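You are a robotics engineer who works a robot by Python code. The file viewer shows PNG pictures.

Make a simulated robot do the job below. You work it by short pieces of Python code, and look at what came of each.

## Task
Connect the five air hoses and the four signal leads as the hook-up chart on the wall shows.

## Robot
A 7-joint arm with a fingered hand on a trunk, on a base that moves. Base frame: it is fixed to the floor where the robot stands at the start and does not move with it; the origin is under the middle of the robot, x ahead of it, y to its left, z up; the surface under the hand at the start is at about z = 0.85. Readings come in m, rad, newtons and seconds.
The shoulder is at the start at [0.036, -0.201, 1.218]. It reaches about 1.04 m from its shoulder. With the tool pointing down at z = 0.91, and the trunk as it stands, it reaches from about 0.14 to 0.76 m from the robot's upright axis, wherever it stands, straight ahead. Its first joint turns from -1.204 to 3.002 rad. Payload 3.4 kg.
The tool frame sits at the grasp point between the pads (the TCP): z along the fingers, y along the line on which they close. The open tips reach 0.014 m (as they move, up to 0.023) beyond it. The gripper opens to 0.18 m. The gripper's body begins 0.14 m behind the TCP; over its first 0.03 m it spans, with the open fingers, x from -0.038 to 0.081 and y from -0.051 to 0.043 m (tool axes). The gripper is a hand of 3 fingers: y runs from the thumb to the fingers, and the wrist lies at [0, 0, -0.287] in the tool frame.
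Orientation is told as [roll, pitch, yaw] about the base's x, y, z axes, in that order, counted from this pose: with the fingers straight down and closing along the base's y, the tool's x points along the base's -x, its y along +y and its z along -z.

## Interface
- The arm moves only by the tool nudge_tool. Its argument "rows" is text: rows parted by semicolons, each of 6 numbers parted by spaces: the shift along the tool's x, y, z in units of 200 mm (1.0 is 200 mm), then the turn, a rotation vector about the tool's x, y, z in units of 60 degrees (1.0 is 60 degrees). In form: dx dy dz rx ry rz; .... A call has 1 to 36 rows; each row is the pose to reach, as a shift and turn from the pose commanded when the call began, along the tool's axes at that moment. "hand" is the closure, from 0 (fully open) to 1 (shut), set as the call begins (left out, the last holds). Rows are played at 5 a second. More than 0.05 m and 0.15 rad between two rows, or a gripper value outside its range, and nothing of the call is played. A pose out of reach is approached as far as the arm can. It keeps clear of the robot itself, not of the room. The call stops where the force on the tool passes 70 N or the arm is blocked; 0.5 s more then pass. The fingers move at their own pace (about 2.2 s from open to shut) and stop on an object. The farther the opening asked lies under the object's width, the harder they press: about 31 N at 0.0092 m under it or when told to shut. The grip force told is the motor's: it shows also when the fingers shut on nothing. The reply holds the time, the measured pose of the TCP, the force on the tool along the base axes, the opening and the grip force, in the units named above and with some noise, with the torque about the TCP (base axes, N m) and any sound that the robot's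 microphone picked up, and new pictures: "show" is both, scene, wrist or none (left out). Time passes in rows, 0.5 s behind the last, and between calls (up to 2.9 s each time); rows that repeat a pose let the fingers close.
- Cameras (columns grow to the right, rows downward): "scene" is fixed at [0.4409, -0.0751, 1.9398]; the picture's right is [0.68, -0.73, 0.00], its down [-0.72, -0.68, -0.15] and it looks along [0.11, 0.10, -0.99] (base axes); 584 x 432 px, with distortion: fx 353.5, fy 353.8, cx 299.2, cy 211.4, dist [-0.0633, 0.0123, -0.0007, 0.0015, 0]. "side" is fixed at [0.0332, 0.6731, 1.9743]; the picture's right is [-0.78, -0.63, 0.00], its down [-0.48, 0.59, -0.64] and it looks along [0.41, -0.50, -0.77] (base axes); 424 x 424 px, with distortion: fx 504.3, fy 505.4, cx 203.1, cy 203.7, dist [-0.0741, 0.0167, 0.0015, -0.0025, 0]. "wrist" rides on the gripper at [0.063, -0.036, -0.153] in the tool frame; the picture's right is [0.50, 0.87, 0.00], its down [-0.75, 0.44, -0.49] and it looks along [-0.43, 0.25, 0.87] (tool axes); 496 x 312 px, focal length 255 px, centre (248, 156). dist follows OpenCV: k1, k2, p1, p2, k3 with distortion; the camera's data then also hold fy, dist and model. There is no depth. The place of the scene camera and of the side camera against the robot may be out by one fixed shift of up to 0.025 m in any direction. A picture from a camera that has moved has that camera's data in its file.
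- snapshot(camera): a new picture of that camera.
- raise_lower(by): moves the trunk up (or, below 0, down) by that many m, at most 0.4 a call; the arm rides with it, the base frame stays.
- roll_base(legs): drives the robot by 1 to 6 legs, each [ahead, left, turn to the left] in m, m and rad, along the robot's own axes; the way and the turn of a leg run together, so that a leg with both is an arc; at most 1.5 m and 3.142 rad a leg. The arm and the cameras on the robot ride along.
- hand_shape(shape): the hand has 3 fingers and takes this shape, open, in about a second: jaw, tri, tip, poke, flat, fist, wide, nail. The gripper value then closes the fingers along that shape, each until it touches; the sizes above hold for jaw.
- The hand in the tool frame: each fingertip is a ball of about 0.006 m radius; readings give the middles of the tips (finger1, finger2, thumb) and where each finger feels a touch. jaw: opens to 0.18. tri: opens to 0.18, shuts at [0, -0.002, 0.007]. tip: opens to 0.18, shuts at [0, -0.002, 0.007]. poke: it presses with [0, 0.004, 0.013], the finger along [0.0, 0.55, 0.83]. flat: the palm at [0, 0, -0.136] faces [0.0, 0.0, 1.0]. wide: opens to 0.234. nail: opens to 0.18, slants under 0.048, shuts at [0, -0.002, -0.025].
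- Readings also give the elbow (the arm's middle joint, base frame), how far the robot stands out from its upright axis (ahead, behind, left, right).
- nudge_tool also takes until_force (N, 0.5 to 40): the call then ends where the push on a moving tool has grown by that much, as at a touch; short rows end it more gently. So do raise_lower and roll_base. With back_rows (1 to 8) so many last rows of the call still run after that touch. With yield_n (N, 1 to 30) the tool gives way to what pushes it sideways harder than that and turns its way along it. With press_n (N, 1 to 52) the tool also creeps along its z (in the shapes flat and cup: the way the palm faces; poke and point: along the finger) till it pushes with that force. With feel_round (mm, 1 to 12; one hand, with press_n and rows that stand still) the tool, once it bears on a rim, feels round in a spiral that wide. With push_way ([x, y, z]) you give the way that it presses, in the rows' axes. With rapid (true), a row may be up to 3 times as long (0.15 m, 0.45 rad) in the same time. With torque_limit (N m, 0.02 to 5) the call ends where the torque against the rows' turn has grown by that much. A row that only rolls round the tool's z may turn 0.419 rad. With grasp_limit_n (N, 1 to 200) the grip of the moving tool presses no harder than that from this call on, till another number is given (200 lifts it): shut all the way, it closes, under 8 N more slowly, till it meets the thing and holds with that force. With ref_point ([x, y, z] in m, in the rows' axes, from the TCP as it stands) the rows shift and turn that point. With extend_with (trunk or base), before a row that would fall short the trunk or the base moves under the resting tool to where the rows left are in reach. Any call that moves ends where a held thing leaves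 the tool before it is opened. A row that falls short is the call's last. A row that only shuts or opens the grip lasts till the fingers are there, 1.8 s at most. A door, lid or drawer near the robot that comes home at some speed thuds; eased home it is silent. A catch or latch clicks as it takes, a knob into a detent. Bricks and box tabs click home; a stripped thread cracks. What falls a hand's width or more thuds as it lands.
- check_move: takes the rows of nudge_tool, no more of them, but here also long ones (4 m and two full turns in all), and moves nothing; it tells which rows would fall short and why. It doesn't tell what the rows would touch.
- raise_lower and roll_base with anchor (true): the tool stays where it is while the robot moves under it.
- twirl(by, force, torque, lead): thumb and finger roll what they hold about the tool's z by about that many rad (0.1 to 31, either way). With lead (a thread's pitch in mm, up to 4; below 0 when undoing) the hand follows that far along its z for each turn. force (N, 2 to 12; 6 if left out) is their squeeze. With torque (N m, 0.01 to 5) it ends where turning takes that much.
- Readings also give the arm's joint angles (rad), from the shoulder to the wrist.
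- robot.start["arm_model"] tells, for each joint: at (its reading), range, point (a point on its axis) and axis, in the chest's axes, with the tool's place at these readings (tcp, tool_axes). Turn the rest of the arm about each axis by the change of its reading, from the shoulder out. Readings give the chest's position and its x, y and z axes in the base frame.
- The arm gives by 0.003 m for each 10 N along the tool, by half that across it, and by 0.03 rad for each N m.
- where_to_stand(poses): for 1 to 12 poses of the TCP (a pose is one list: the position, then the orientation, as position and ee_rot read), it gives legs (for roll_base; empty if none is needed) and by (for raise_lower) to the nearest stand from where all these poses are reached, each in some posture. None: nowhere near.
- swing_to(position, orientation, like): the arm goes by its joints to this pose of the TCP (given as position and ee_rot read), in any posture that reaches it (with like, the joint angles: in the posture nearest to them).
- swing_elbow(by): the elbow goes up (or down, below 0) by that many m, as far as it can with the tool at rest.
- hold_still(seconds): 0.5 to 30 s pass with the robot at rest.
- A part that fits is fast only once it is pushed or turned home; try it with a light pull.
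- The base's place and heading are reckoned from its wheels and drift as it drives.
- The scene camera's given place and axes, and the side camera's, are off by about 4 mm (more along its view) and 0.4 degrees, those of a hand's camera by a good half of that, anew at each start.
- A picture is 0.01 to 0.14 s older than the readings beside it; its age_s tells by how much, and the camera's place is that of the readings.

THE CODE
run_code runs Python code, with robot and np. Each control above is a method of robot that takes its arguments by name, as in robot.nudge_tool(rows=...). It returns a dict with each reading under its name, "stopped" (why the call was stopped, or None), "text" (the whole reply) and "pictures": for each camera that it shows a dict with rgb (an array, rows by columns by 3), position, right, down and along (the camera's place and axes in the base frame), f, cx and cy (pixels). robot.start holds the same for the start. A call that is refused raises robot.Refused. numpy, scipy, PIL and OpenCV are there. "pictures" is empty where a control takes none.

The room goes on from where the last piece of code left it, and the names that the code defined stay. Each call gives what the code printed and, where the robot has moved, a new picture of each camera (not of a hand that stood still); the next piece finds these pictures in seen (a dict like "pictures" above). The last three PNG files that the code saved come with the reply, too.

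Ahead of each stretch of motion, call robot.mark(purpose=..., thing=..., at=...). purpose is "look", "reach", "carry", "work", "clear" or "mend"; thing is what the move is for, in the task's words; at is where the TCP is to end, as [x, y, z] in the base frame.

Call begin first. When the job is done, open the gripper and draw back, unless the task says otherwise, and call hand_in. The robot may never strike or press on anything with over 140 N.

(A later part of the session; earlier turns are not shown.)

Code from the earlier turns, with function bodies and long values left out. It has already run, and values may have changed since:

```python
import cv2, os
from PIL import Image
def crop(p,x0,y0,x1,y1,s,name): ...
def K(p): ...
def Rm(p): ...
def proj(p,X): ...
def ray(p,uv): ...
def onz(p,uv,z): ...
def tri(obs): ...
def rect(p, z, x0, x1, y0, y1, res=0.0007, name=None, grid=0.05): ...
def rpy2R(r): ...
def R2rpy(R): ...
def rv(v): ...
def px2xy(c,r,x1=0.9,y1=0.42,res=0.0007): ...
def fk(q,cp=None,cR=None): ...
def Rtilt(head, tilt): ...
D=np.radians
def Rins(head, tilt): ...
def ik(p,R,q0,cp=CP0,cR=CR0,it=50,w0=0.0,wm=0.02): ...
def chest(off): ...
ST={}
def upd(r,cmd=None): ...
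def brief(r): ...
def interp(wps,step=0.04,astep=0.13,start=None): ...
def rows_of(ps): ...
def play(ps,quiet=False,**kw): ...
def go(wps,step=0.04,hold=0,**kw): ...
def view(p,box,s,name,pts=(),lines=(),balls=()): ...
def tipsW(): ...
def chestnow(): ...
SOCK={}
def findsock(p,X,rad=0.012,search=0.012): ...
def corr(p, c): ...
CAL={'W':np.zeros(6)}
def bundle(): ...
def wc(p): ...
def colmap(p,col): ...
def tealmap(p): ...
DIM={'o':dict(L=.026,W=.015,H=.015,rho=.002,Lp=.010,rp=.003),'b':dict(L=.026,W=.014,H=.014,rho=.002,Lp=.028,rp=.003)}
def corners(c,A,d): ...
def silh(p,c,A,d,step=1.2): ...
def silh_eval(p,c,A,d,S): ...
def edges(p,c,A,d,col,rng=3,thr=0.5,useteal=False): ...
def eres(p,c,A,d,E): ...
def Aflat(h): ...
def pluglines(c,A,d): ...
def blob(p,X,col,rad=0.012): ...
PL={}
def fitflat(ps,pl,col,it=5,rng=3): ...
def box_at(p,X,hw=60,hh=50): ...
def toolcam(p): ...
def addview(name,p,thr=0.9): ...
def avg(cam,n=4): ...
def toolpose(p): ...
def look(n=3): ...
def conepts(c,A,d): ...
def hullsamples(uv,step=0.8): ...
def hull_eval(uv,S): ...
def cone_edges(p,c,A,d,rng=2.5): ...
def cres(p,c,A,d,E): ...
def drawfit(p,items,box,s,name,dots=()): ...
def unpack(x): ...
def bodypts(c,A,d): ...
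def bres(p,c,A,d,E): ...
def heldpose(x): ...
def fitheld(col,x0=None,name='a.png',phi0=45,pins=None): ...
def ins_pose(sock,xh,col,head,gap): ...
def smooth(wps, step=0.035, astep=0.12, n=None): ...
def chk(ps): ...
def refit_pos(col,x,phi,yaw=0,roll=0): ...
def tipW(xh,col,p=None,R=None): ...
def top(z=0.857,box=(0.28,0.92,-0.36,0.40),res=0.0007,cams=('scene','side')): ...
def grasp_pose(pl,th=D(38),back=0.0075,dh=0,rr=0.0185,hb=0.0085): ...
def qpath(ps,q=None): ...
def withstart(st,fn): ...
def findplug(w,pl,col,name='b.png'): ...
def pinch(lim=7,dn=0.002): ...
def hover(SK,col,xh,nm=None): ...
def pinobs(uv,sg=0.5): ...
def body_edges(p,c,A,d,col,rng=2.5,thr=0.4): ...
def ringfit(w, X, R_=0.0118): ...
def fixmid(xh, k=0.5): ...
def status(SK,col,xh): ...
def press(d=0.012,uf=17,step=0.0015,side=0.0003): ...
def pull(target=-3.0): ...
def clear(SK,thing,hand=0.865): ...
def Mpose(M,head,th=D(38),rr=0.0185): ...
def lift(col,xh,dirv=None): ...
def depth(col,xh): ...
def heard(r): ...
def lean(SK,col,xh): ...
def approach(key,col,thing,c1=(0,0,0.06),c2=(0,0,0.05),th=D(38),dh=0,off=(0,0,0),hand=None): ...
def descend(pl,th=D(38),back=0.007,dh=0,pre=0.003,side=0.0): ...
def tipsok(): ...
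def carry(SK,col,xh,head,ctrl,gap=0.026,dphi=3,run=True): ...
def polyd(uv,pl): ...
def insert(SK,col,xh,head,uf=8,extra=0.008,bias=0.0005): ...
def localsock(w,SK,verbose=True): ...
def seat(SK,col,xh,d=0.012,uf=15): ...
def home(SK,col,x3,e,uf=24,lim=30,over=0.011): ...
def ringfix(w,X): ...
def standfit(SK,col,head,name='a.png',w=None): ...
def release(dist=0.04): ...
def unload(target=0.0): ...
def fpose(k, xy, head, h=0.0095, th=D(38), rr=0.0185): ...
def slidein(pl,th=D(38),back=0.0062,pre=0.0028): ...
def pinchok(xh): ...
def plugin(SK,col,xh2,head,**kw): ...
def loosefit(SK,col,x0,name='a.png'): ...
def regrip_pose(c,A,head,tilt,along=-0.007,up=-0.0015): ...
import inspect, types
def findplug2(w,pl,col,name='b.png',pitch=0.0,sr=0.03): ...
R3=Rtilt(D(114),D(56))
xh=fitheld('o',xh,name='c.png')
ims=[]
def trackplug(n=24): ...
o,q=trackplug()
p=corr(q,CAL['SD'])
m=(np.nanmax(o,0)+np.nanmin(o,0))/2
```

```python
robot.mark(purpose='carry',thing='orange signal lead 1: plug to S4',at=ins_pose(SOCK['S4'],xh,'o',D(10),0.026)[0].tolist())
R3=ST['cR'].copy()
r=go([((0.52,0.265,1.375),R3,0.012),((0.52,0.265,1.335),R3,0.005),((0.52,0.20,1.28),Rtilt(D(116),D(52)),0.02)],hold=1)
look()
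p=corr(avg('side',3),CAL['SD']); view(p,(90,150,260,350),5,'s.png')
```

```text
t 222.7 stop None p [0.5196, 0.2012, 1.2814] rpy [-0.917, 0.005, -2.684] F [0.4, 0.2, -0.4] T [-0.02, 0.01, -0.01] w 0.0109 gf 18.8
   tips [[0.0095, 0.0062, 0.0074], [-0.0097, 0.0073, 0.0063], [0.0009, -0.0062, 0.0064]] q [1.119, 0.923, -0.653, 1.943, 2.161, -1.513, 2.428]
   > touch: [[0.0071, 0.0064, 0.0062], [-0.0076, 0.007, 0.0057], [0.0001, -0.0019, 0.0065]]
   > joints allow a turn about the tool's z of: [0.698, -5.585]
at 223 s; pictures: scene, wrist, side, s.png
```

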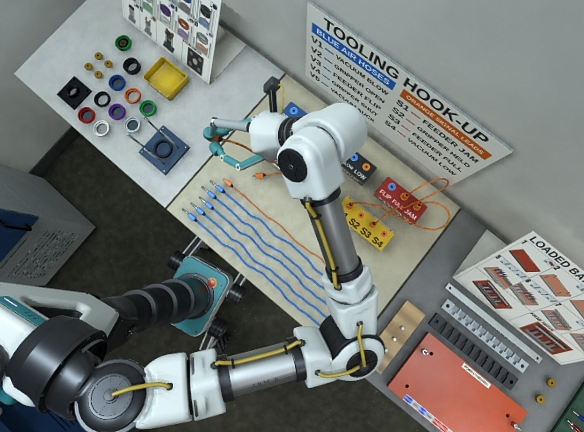

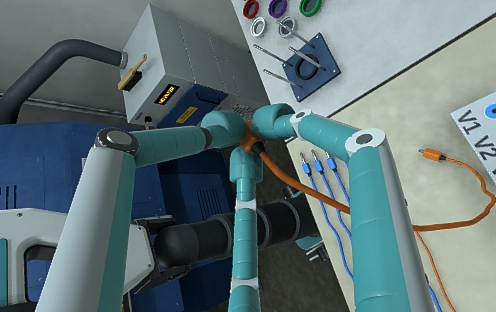

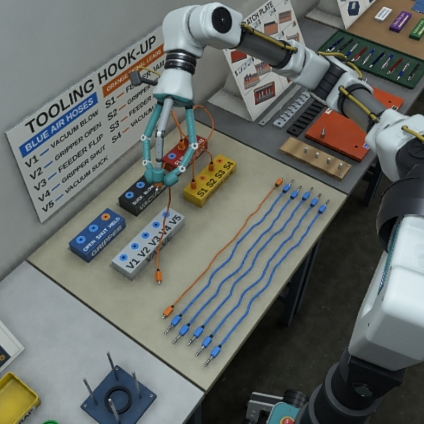

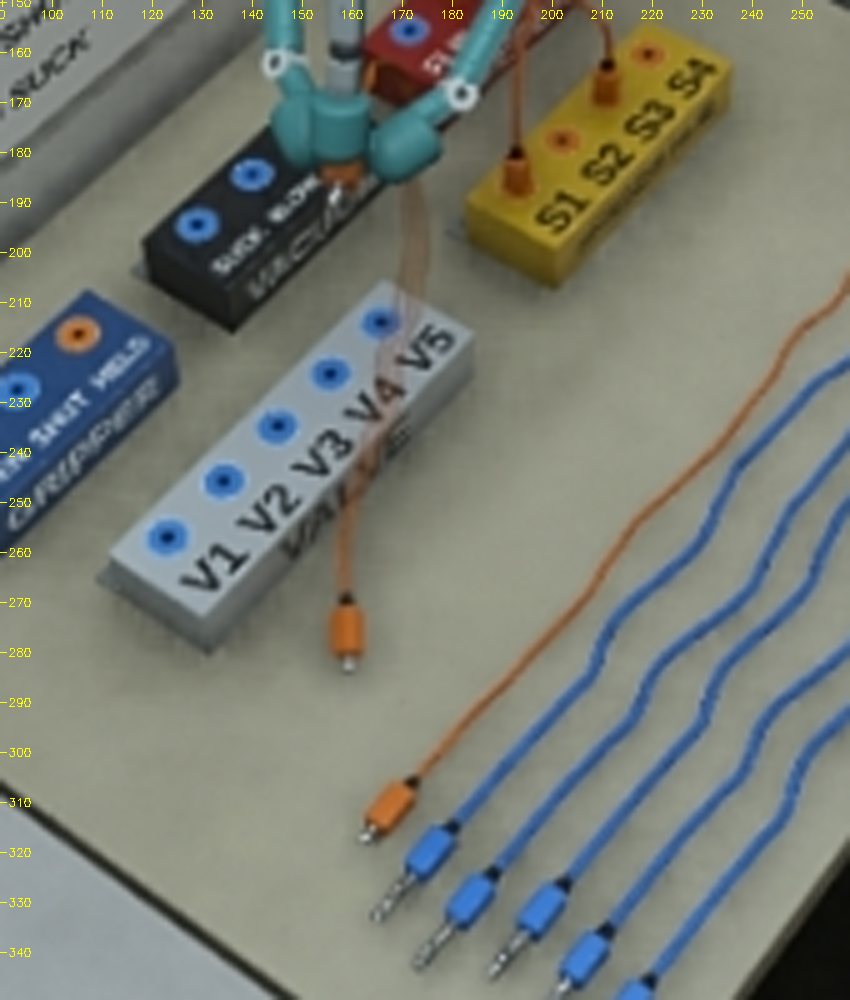

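```python
HEAD=D(8)
ctrl=[('a',(0.48,0.0,1.22),0.2),('a',(0.42,-0.33,1.08),0.7),('a',(0.52,-0.29,1.04),1.0),('e',(-0.02,0,0.05),1)]
xh2=carry('S4','o',xh,HEAD,ctrl,dphi=0)
top(z=0.857)
```

```text
t 229.1 stop None p [0.6781, -0.2159, 0.9437] rpy [0.536, 0.001, -1.435] F [-0.6, 0.3, 0.6] T [-0.03, 0.03, 0.01] w 0.0108 gf 19.0
   tips [[0.0099, 0.0057, 0.0061], [-0.0097, 0.0073, 0.0063], [0.0009, -0.0062, 0.0064]] q [0.642, 1.525, -1.211, 1.955, 0.801, -0.67, 0.941]
   > touch: [[0.007, 0.0055, 0.006], [-0.0069, 0.0075, 0.0054], [0.0002, -0.0009, 0.0066]]
   > joints allow a turn about the tool's z of: [2.094, -3.84]
Traceback (most recent call last):
  File "code96", line 3, in <module>
    xh2=carry('S4','o',xh,HEAD,ctrl,dphi=0)
  File "code59", line 11, in carry
    r=play(ps+[ps[-1]]); return hover(SK,col,xh)
                                ~~~~~^^^^^^^^^^^
  File "code43", line 7, in hover
    w=look(); addview('W%d'%(len(VIEWS)+10),ST['W'])
              ~~~~~~~^^^^^^^^^^^^^^^^^^^^^^^^^^^^^^^
  File "code17", line 15, in addview
    f=findsock(w,SOCK[n],search=0.005)
                 ~~~~^^^
KeyError: 'crop'
at 229 s; pictures: scene, wrist, side
```

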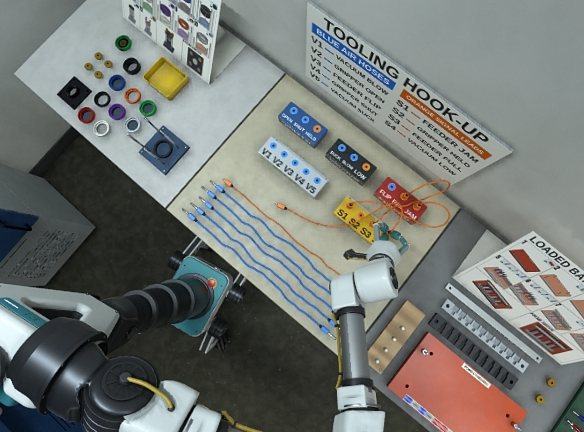

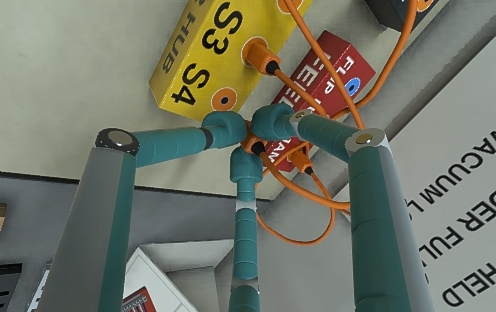

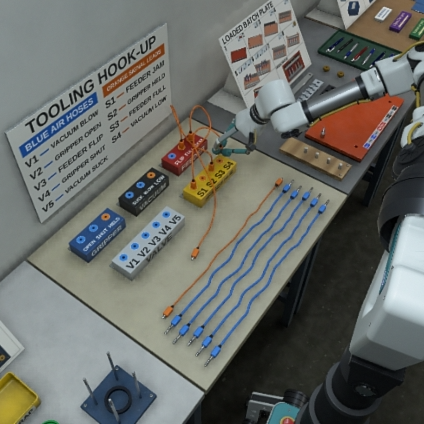

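```python
names=list(SOCK)
import dis, builtins
used=set()
def gl(co):
    for i in dis.get_instructions(co):
        if i.opname=='LOAD_GLOBAL': used.add(i.argval)
    for k in co.co_consts:
        if hasattr(k,'co_code'): gl(k)
for k,v in list(globals().items()):
    if isinstance(v,types.FunctionType) and v.__globals__ is globals(): gl(v.__code__)
print(sorted(u for u in used if not hasattr(builtins,u) and not isinstance(globals().get(u),types.FunctionType)))
xh2=hover('S4','o',xh)
top(z=0.857)
```

```text
['AM', 'ANG', 'BLK', 'CAL', 'CP0', 'CR0', 'ConvexHull', 'D', 'DIM', 'EXTRA', 'Image', 'LIM', 'OB', 'PL', 'R0', 'RR', 'Rot', 'SG', 'SOCK', 'SPH', 'ST', 'TC', 'USED', 'VIEWS', 'ZT', 'cv2', 'dis', 'names', 'np', 'robot', 'used']
W23  FLIP:0.90(-1.2,1.4) S4:0.96(-0.9,1.4)
held: phi 67.8 yaw 2.6 roll -0.2 sd [2.  0.6 0.9] tips in plug frame mm [[-5.2, -9.8, 0.2], [-4.7, 9.8, -1.3], [0.0, -1.1, 11.1]] n 32 46 rms 0.58
at 229 s; pictures: b.png, t1.png, t2.png
```

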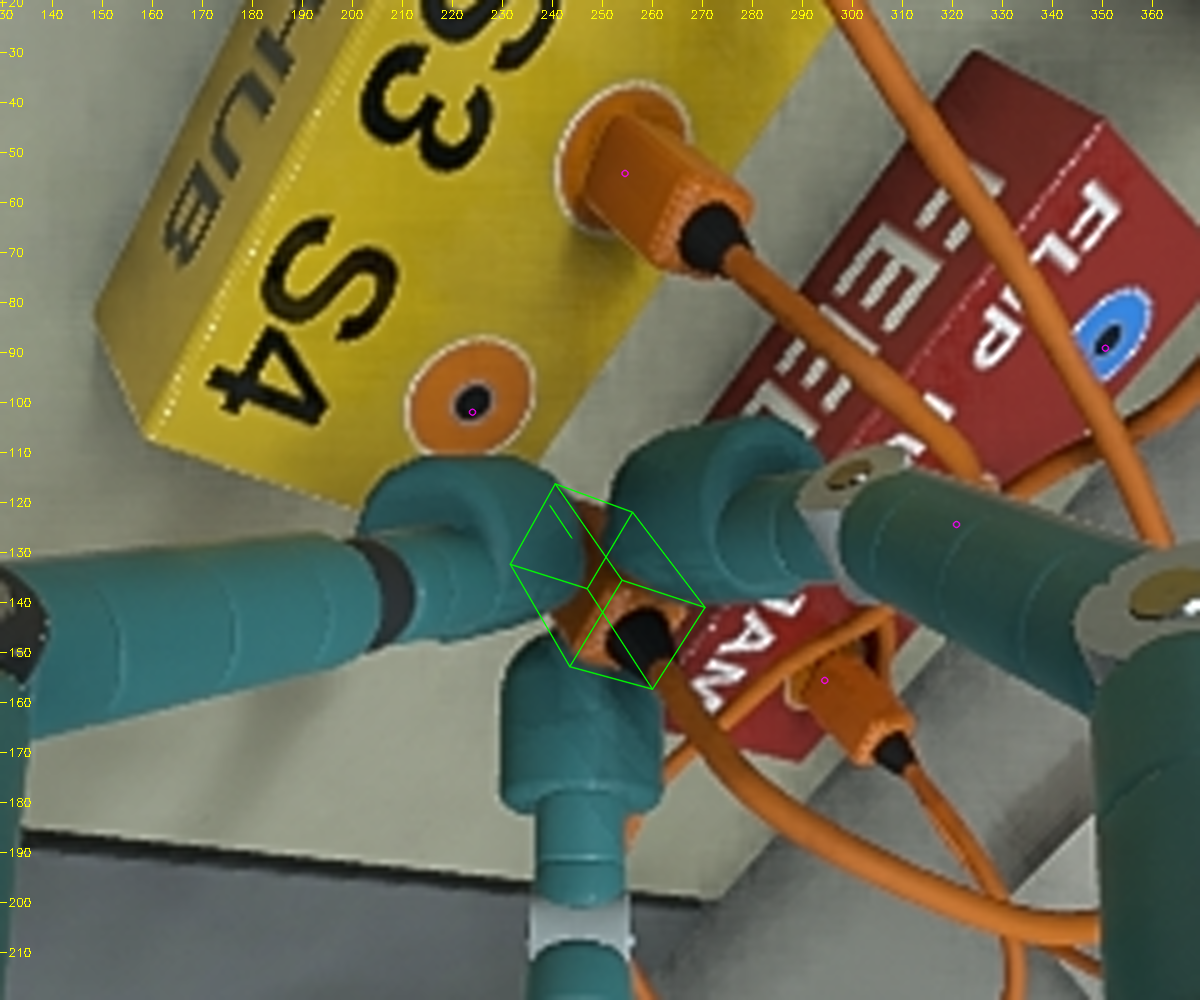

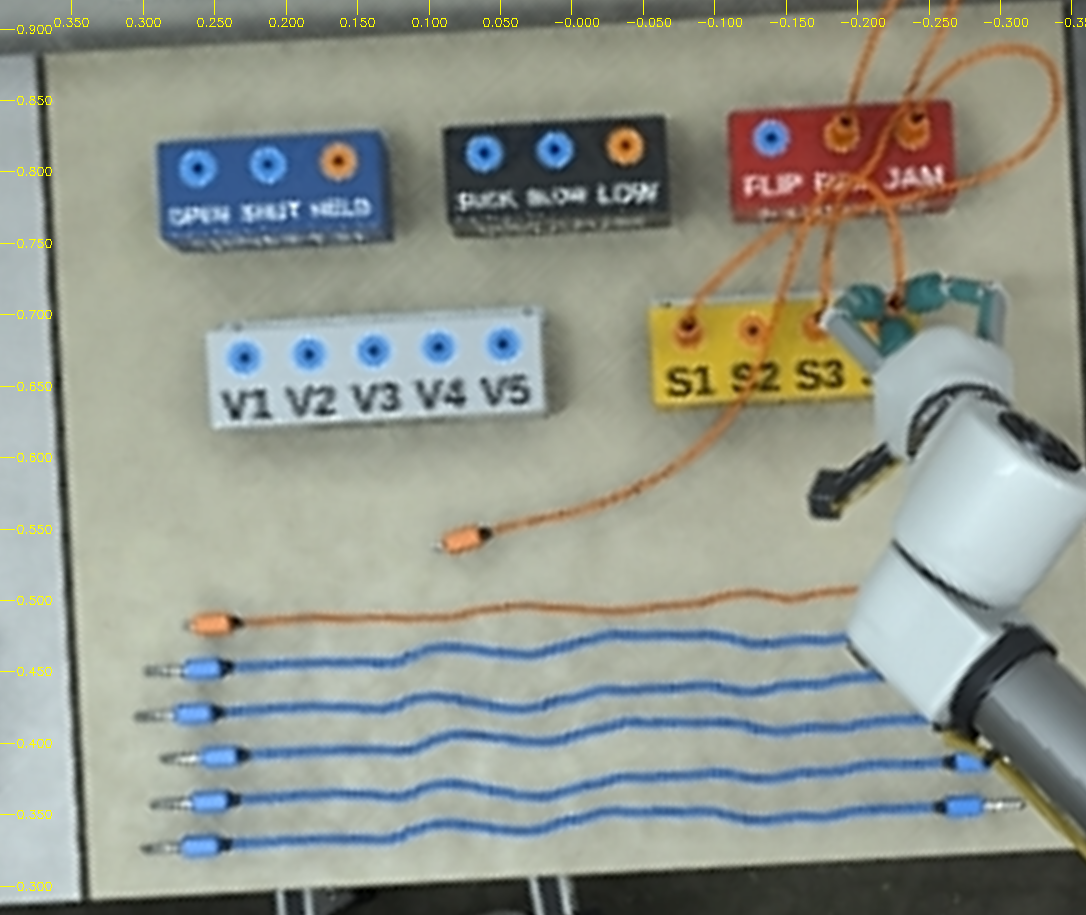

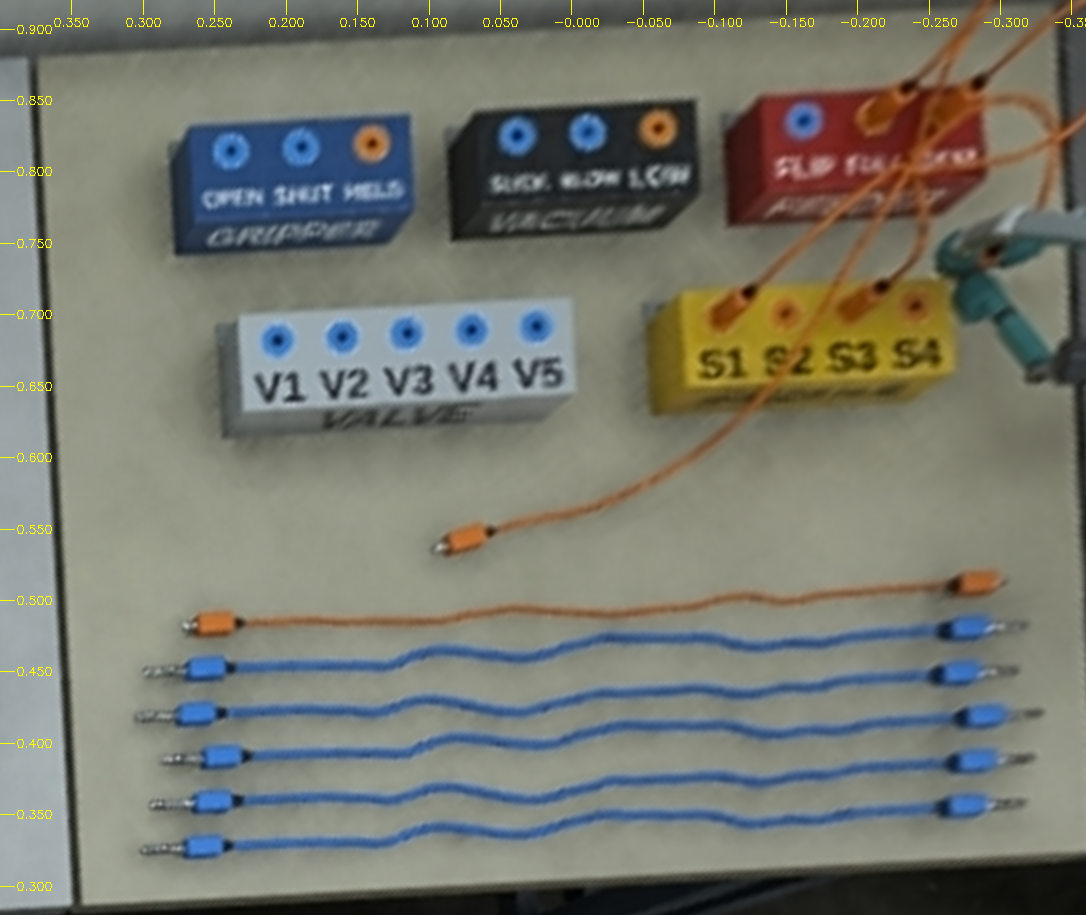

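```python
w=look(8)
for ph in (56,62,68):
    x0=xh2.copy(); x0[3]=D(ph); xx=fitheld('o',x0,name='a.png')
xh2=xx
c,A=heldpose(xh2); ps_=corr(avg('side',10),CAL['SD']); cw=ST['p']+ST['R']@c
drawfit(ps_,[(cw,ST['R']@A,DIM['o'])],box_at(ps_,cw,22,22),20,'s.png')
view(ps_,box_at(ps_,cw,22,22),20,'s2.png')
```

```text
held: phi 66.5 yaw 2.5 roll -0.2 sd [2.7 0.6 0.9] tips in plug frame mm [[-5.2, -9.8, -0.1], [-4.8, 9.8, -1.6], [0.2, -1.1, 10.7]] n 30 42 rms 0.55
held: phi 66.7 yaw 2.4 roll -0.1 sd [2.7 0.6 0.9] tips in plug frame mm [[-5.2, -9.8, -0.0], [-4.8, 9.8, -1.5], [0.1, -1.1, 10.8]] n 30 43 rms 0.54
held: phi 66.6 yaw 2.5 roll -0.2 sd [2.7 0.6 0.9] tips in plug frame mm [[-5.2, -9.8, -0.0], [-4.8, 9.8, -1.5], [0.2, -1.1, 10.8]] n 30 43 rms 0.54
at 229 s; pictures: a.png, s.png, s2.png
```

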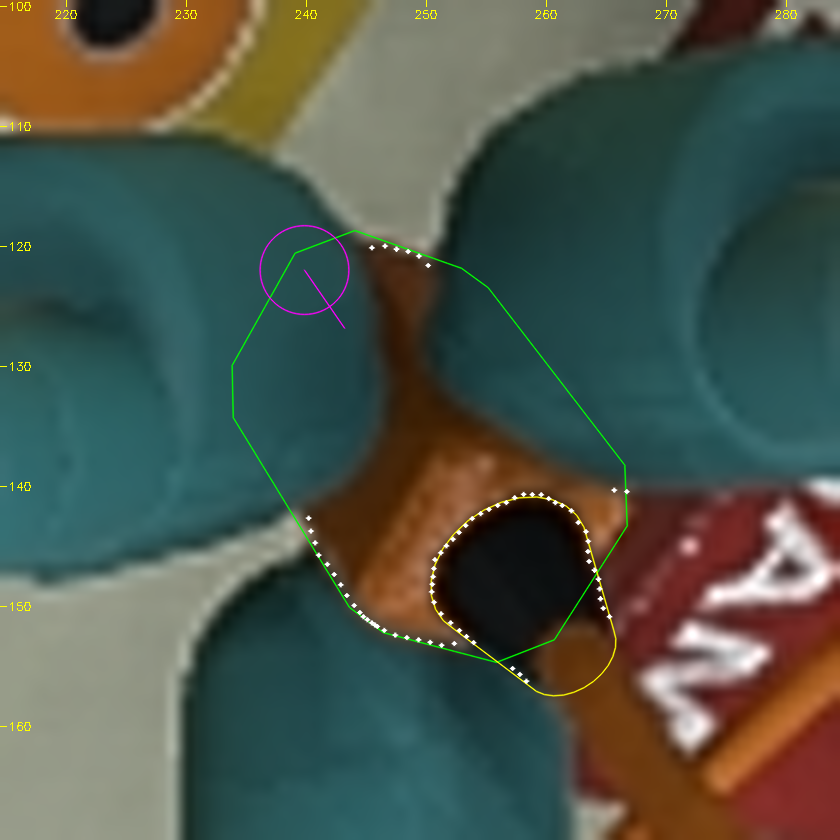

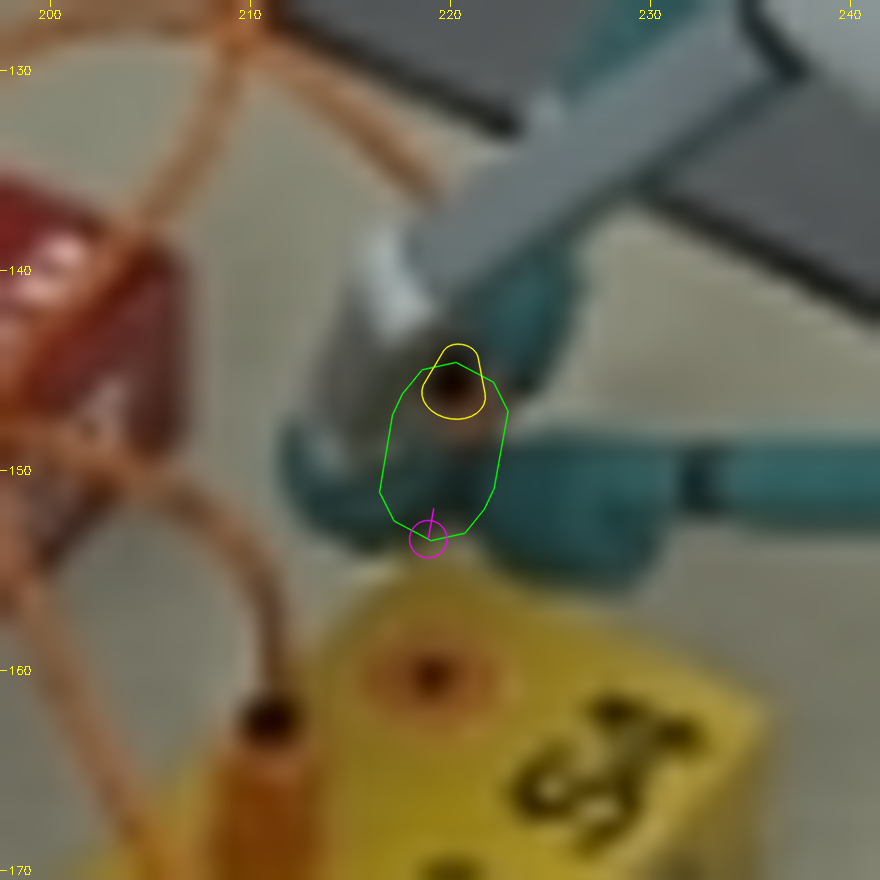

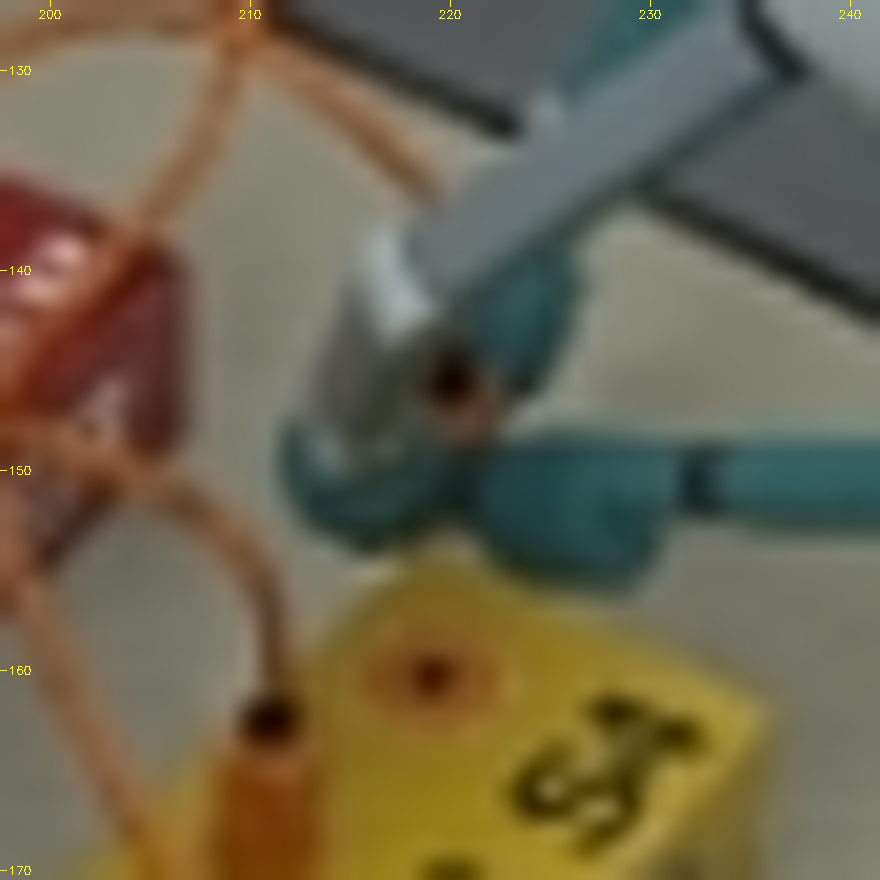

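```python
def phiprior(ph,sg=0.3): return lambda p,c,A,d:[(np.arctan2(A[2,0],-A[1,0])-D(ph))/D(sg)]
xx=fitheld('o',xh2,name=None,pins=phiprior(62.5)); xx[4]*=0.7
xh=fixmid(xx); r=insert('S4','o',xh,HEAD,uf=10)
x,dv=lean('S4','o',xh)
view(wc(ST['W']),(170,60,330,200),6,'b.png')
```

```text
held: phi 62.6 yaw 2.2 roll 0.1 sd [0.3 0.7 0.9] tips in plug frame mm [[-5.4, -9.8, -0.6], [-5.2, 9.8, -2.2], [0.7, -1.0, 9.8]] n 30 43 rms 0.69
  ring S3 [-1.2  1.2  0.2] 11.31 49
  ring S4 [-1.2  1.4 -0.1] 11.2 60
tip-S at hover [ 1.4 -1.4 24.6]
t 232.2 stop stopped in row 11: the force on the tool changed by as much as was asked; the commanded pose now lies on the row's line, as far along as the tool got p [0.6774, -0.2145, 0.9145] rpy [0.482, 0.027, -1.426] F [-1.4, 0.6, 2.1] T [0.02, 0.01, -0.03] w 0.0111 gf 18.7
   tips [[0.0099, 0.0057, 0.0061], [-0.0097, 0.0073, 0.0063], [0.0, -0.0055, 0.005]] q [0.639, 1.468, -1.208, 1.878, 0.906, -0.675, 0.833]
   > touch: [[0.0064, 0.0056, 0.0059], [-0.0072, 0.0068, 0.0057], [-0.0002, -0.0004, 0.0072]]
   > joints allow a turn about the tool's z of: [2.094, -3.84]
   > stopped in row 11: the force on the tool changed by as much as was asked; the commanded pose now lies on the row's line, as far along as the tool got
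  ring S2 [-1.3  1.2  0.4] 11.32 58
  ring S3 [-1.   1.3  0. ] 11.24 41
held: phi 58.6 yaw 0.1 roll -0.3 sd [1.2 0.5 0.9] tips in plug frame mm [[-5.5, -9.8, 0.3], [-6.2, 9.8, -1.0], [-0.6, 0.1, 10.5]] n 34 47 rms 0.49
rear-S [ 0.5  0.2 29.4] axis [-0.069  0.015 -0.997] tip-S [-2.   0.8 -6.5]
at 232 s; pictures: scene, wrist, side, a.png, b.png
```

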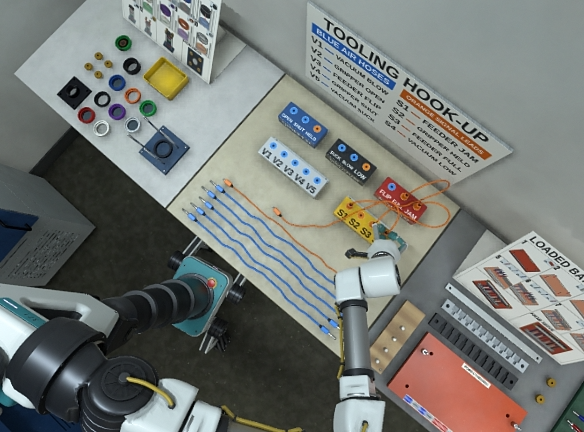

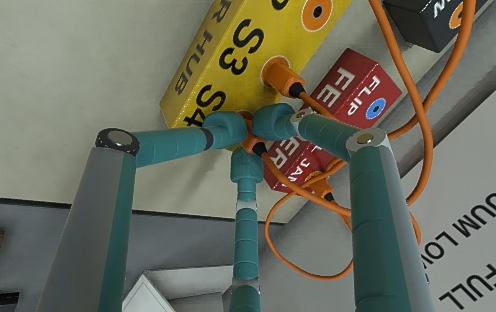

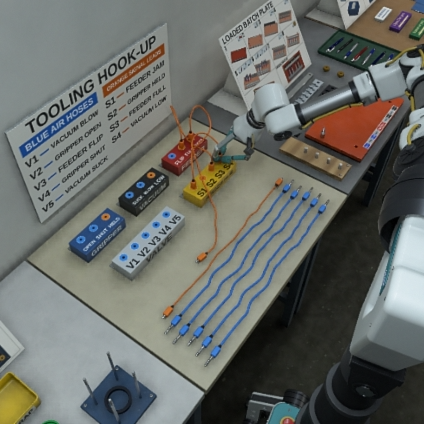

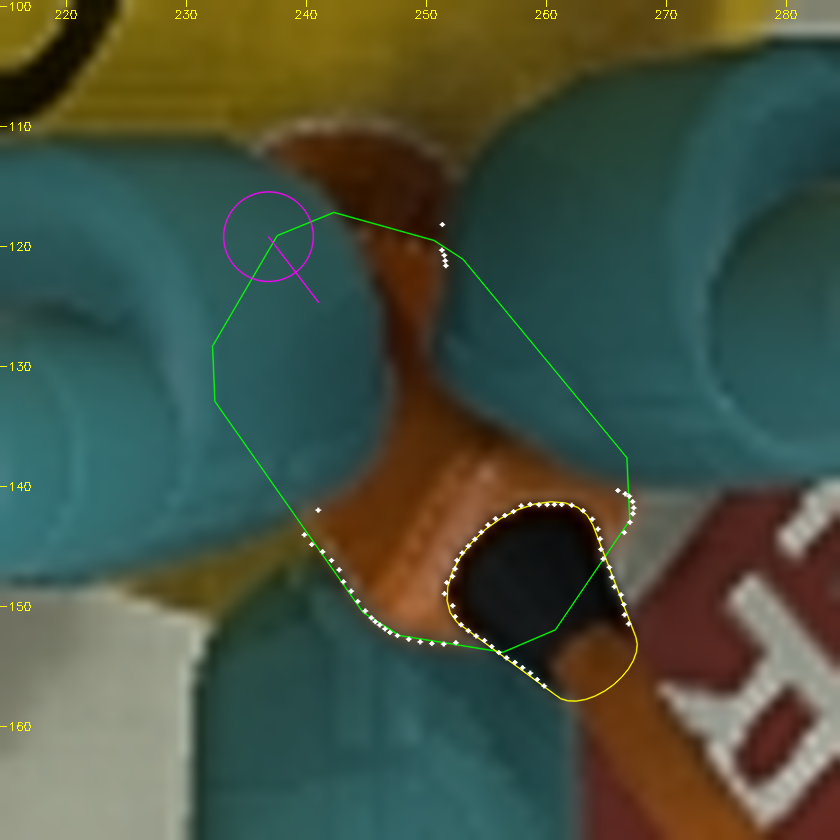

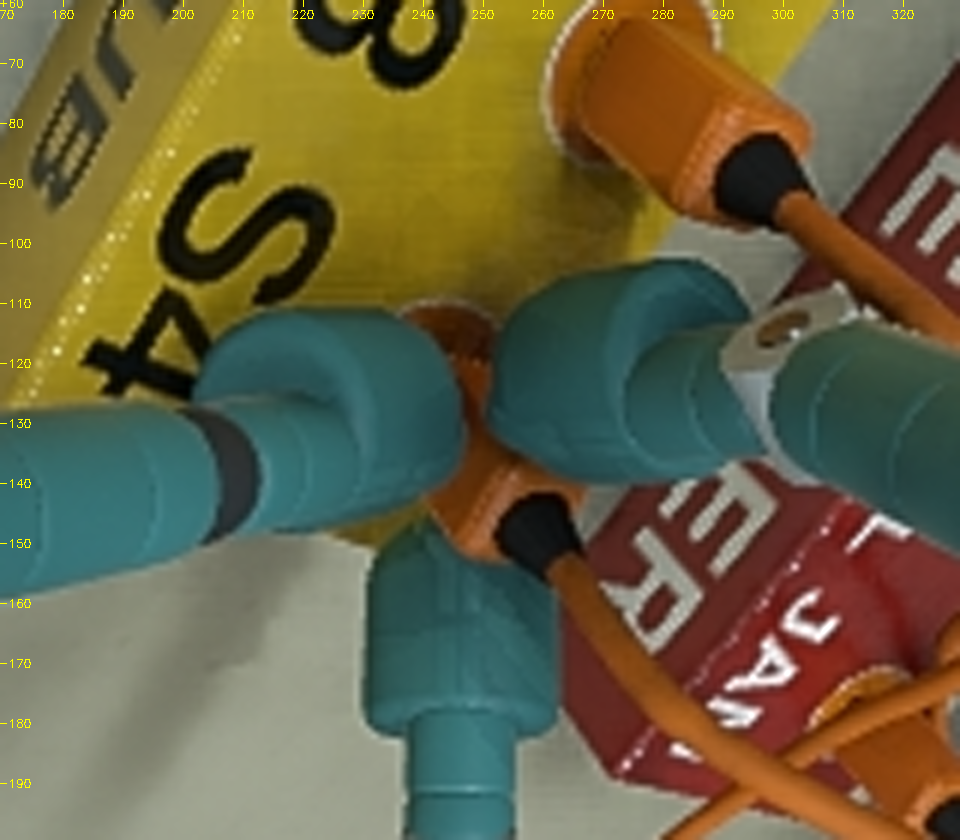

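```python
hd=np.array([np.cos(HEAD),np.sin(HEAD),0]); p0,Rr=ST['cp'].copy(),ST['cR'].copy()
r=go([(p0-hd*0.0012-[0,0,0.004],Rr,0.002),(p0-hd*0.002-[0,0,0.014],Rr,0.0015)],until_force=12)
x,dv=lean('S4','o',x)
```

```text
t 234.9 stop stopped in row 10: the force on the tool changed by as much as was asked; the commanded pose now lies on the row's line, as far along as the tool got p [0.6755, -0.2148, 0.9102] rpy [0.484, 0.027, -1.426] F [0.1, 0.5, 3.7] T [0.02, -0.02, 0.07] w 0.0116 gf 18.9
   tips [[0.0098, 0.0072, 0.0063], [-0.0109, 0.008, 0.0066], [0.0007, -0.0046, 0.0045]] q [0.627, 1.466, -1.208, 1.873, 0.892, -0.661, 0.843]
   > touch: [[0.0072, 0.0068, 0.0061], [-0.007, 0.008, 0.0065], [0.0001, -0.0002, 0.007]]
   > joints allow a turn about the tool's z of: [2.094, -3.84]
   > heard: snap
   > stopped in row 10: the force on the tool changed by as much as was asked; the commanded pose now lies on the row's line, as far along as the tool got
  ring S2 [-0.4  1.4  0. ] 11.23 59
  ring S3 [-0.3  1.5  0. ] 11.24 45
held: phi 60.3 yaw 1.3 roll -0.1 sd [1.1 0.9 0.8] tips in plug frame mm [[-6.5, -10.3, 0.9], [-6.1, 10.4, 0.1], [-2.0, -1.3, 12.1]] n 37 41 rms 0.45
rear-S [ 0.3  0.1 25.6] axis [-0.033 -0.    -0.999] tip-S [ -0.9   0.1 -10.4]
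at 235 s; pictures: scene, wrist, side, a.png
```

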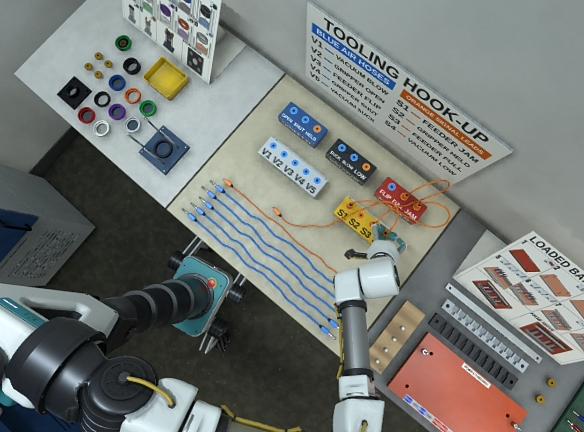

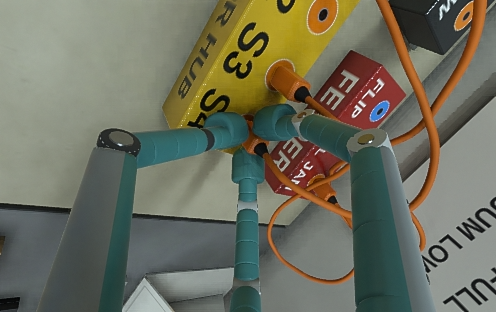

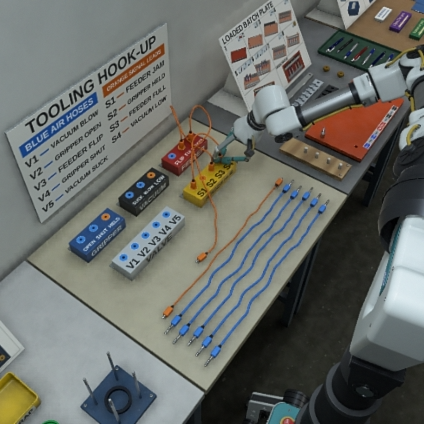

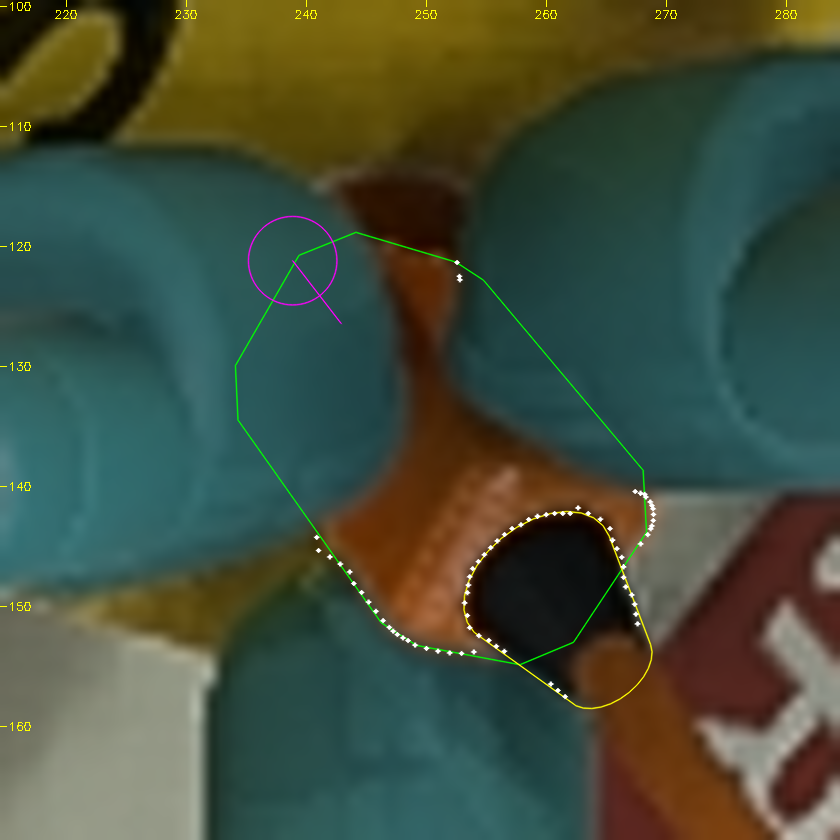

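```python
r=pull(-3.0); x,dv=lean('S4','o',x)
if dv[2]<0.0275:
    clear('S4','orange signal lead 1'); standfit('S4','o',HEAD)
top()
```

```text
t 235.9 stop None p [0.6767, -0.2143, 0.9111] rpy [0.479, 0.025, -1.425] F [1.2, 1.6, -4.2] T [0.0, 0.02, 0.01] w 0.0112 gf 18.9
   tips [[0.0101, 0.0057, 0.0058], [-0.0109, 0.008, 0.0066], [-0.0008, -0.004, 0.0055]] q [0.628, 1.47, -1.206, 1.88, 0.897, -0.67, 0.841]
   > touch: [[0.007, 0.0069, 0.0062], [-0.0071, 0.0078, 0.0063], [-0.0002, -0.0012, 0.0071]]
   > joints allow a turn about the tool's z of: [2.094, -3.84]
  ring S2 [-0.   0.4  0.3] 11.3 59
  ring S3 [ 0.2  0.4 -0. ] 11.22 47
held: phi 60.2 yaw 0.8 roll -0.1 sd [1.2 0.8 0.8] tips in plug frame mm [[-6.8, -10.5, 1.9], [-6.9, 10.5, -0.5], [-2.1, 0.3, 10.5]] n 34 45 rms 0.38
rear-S [-0.1 -0.1 25.7] axis [-0.043  0.008 -0.999] tip-S [ -1.7   0.2 -10.2]
release None [0.0, -0.1, -0.3] 0.0228 []
  own ring shift [-0.1  0.4  0. ] 86
S4 gap mm -0.7 [19.1  0.4 -0. ]
at 239 s; pictures: scene, wrist, side, a.png, t1.png, t2.png
```

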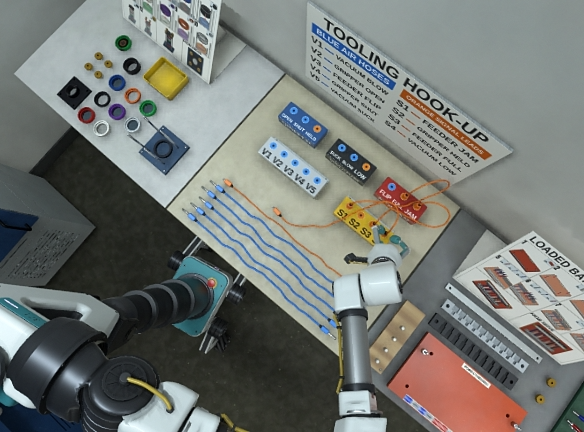

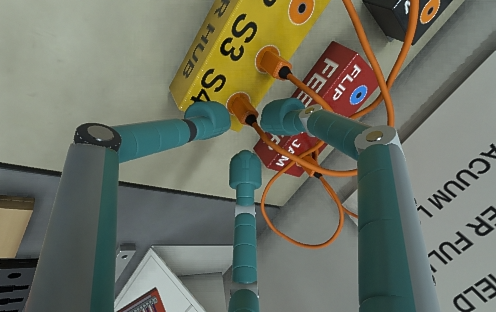

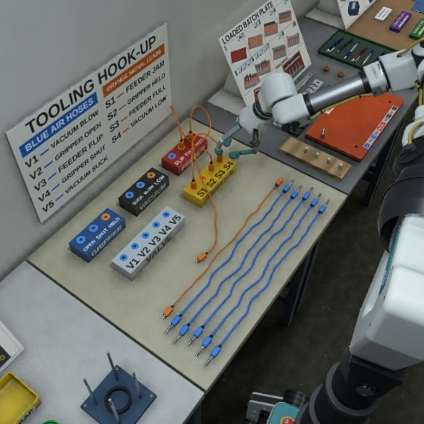

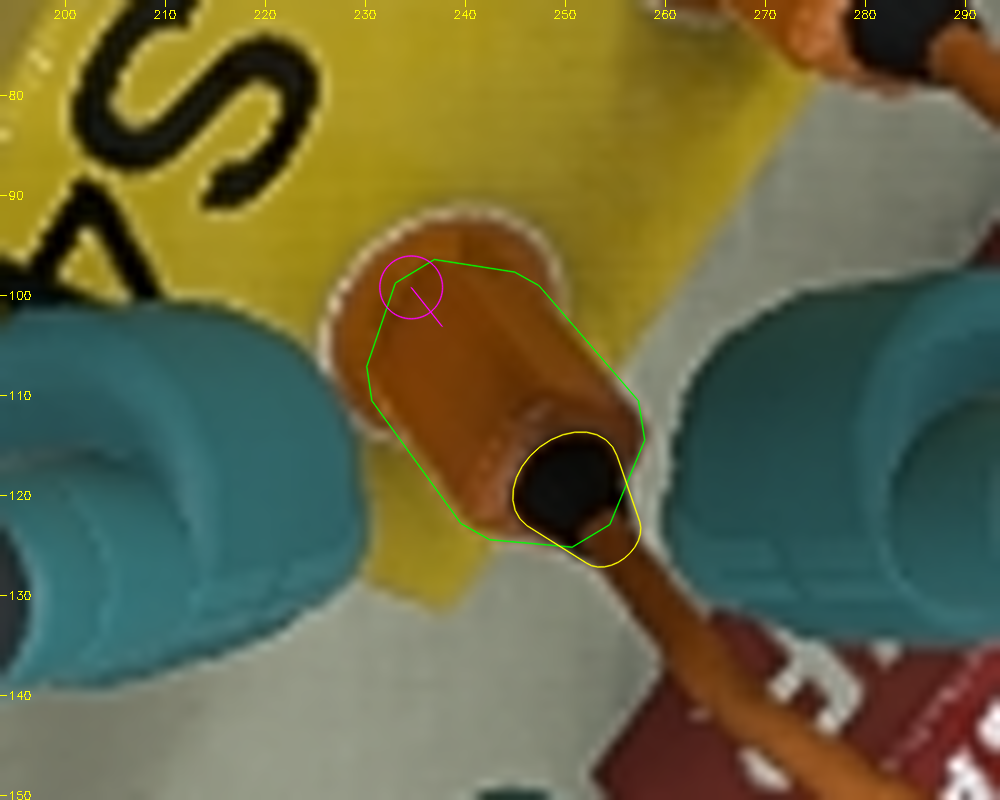

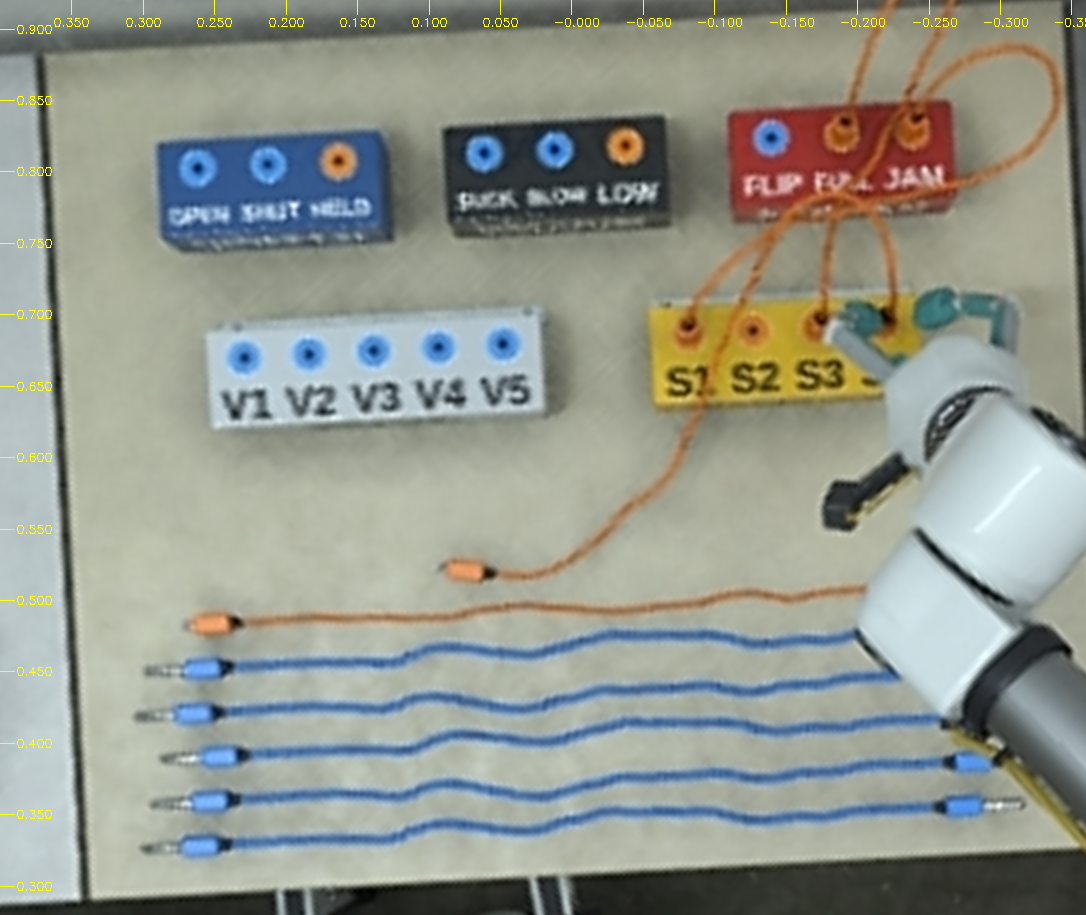

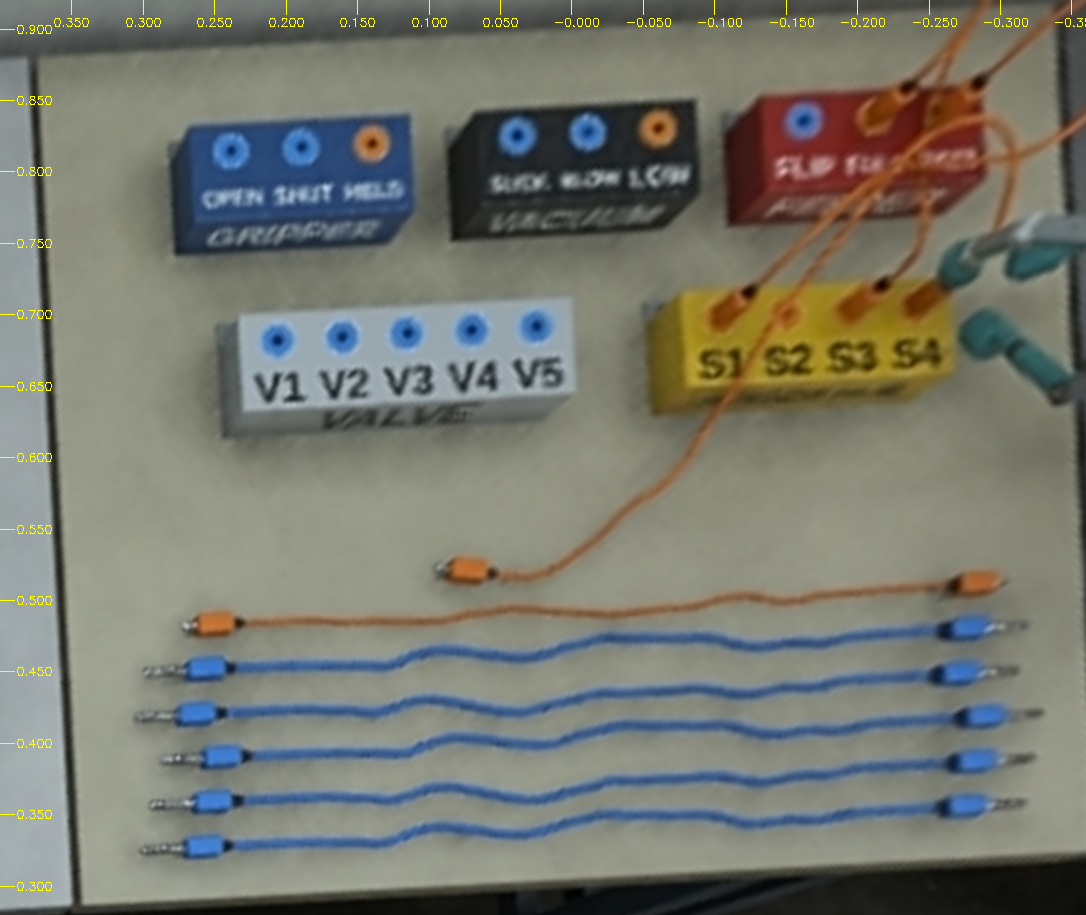

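```python
PL['o1R']=fitflat([ST['scene'],ST['side']],[0.521,0.073,D(84)],'o')
gp,gR=grasp_pose(PL['o1R']); o=qpath(smooth([(ST['cp']+[-0.14,0,0.08],ST['cR']),(gp+[0,-0.06,0.13],gR),(gp,gR)])); print(o[-1][0].round(2),o[-1][1])
w=approach('o1R','o','orange signal lead 1: second plug',c1=(-0.14,-0.01,0.04),c2=(-0.02,0,0.07))
```

```text
fit [0.5204 0.072  1.4677] deg 84.1 n 33 rms 0.29
[ 0.56  1.27 -1.17  2.05  1.46 -0.62  2.48] 9.452834079525173e-07
t 244.0 stop None p [0.5194, 0.0449, 0.9021] rpy [-0.661, -0.009, 3.034] F [0.4, -0.1, 0.0] T [0.01, -0.01, 0.02] w 0.0228 gf 0.0
   tips [[0.0159, 0.0099, 0.0087], [-0.0154, 0.0096, 0.0078], [0.0, -0.0181, 0.0071]] q [0.656, 1.358, -1.218, 2.115, 1.538, -0.635, 2.471]
   > joints allow a turn about the tool's z of: [0.524, -5.411]
blob [0.5208 0.0778 0.8576]
plug [0.5209 0.0758 1.484 ] deg 85.0 n 117 rms 0.23
at 244 s; pictures: scene, wrist, side, b.png
```

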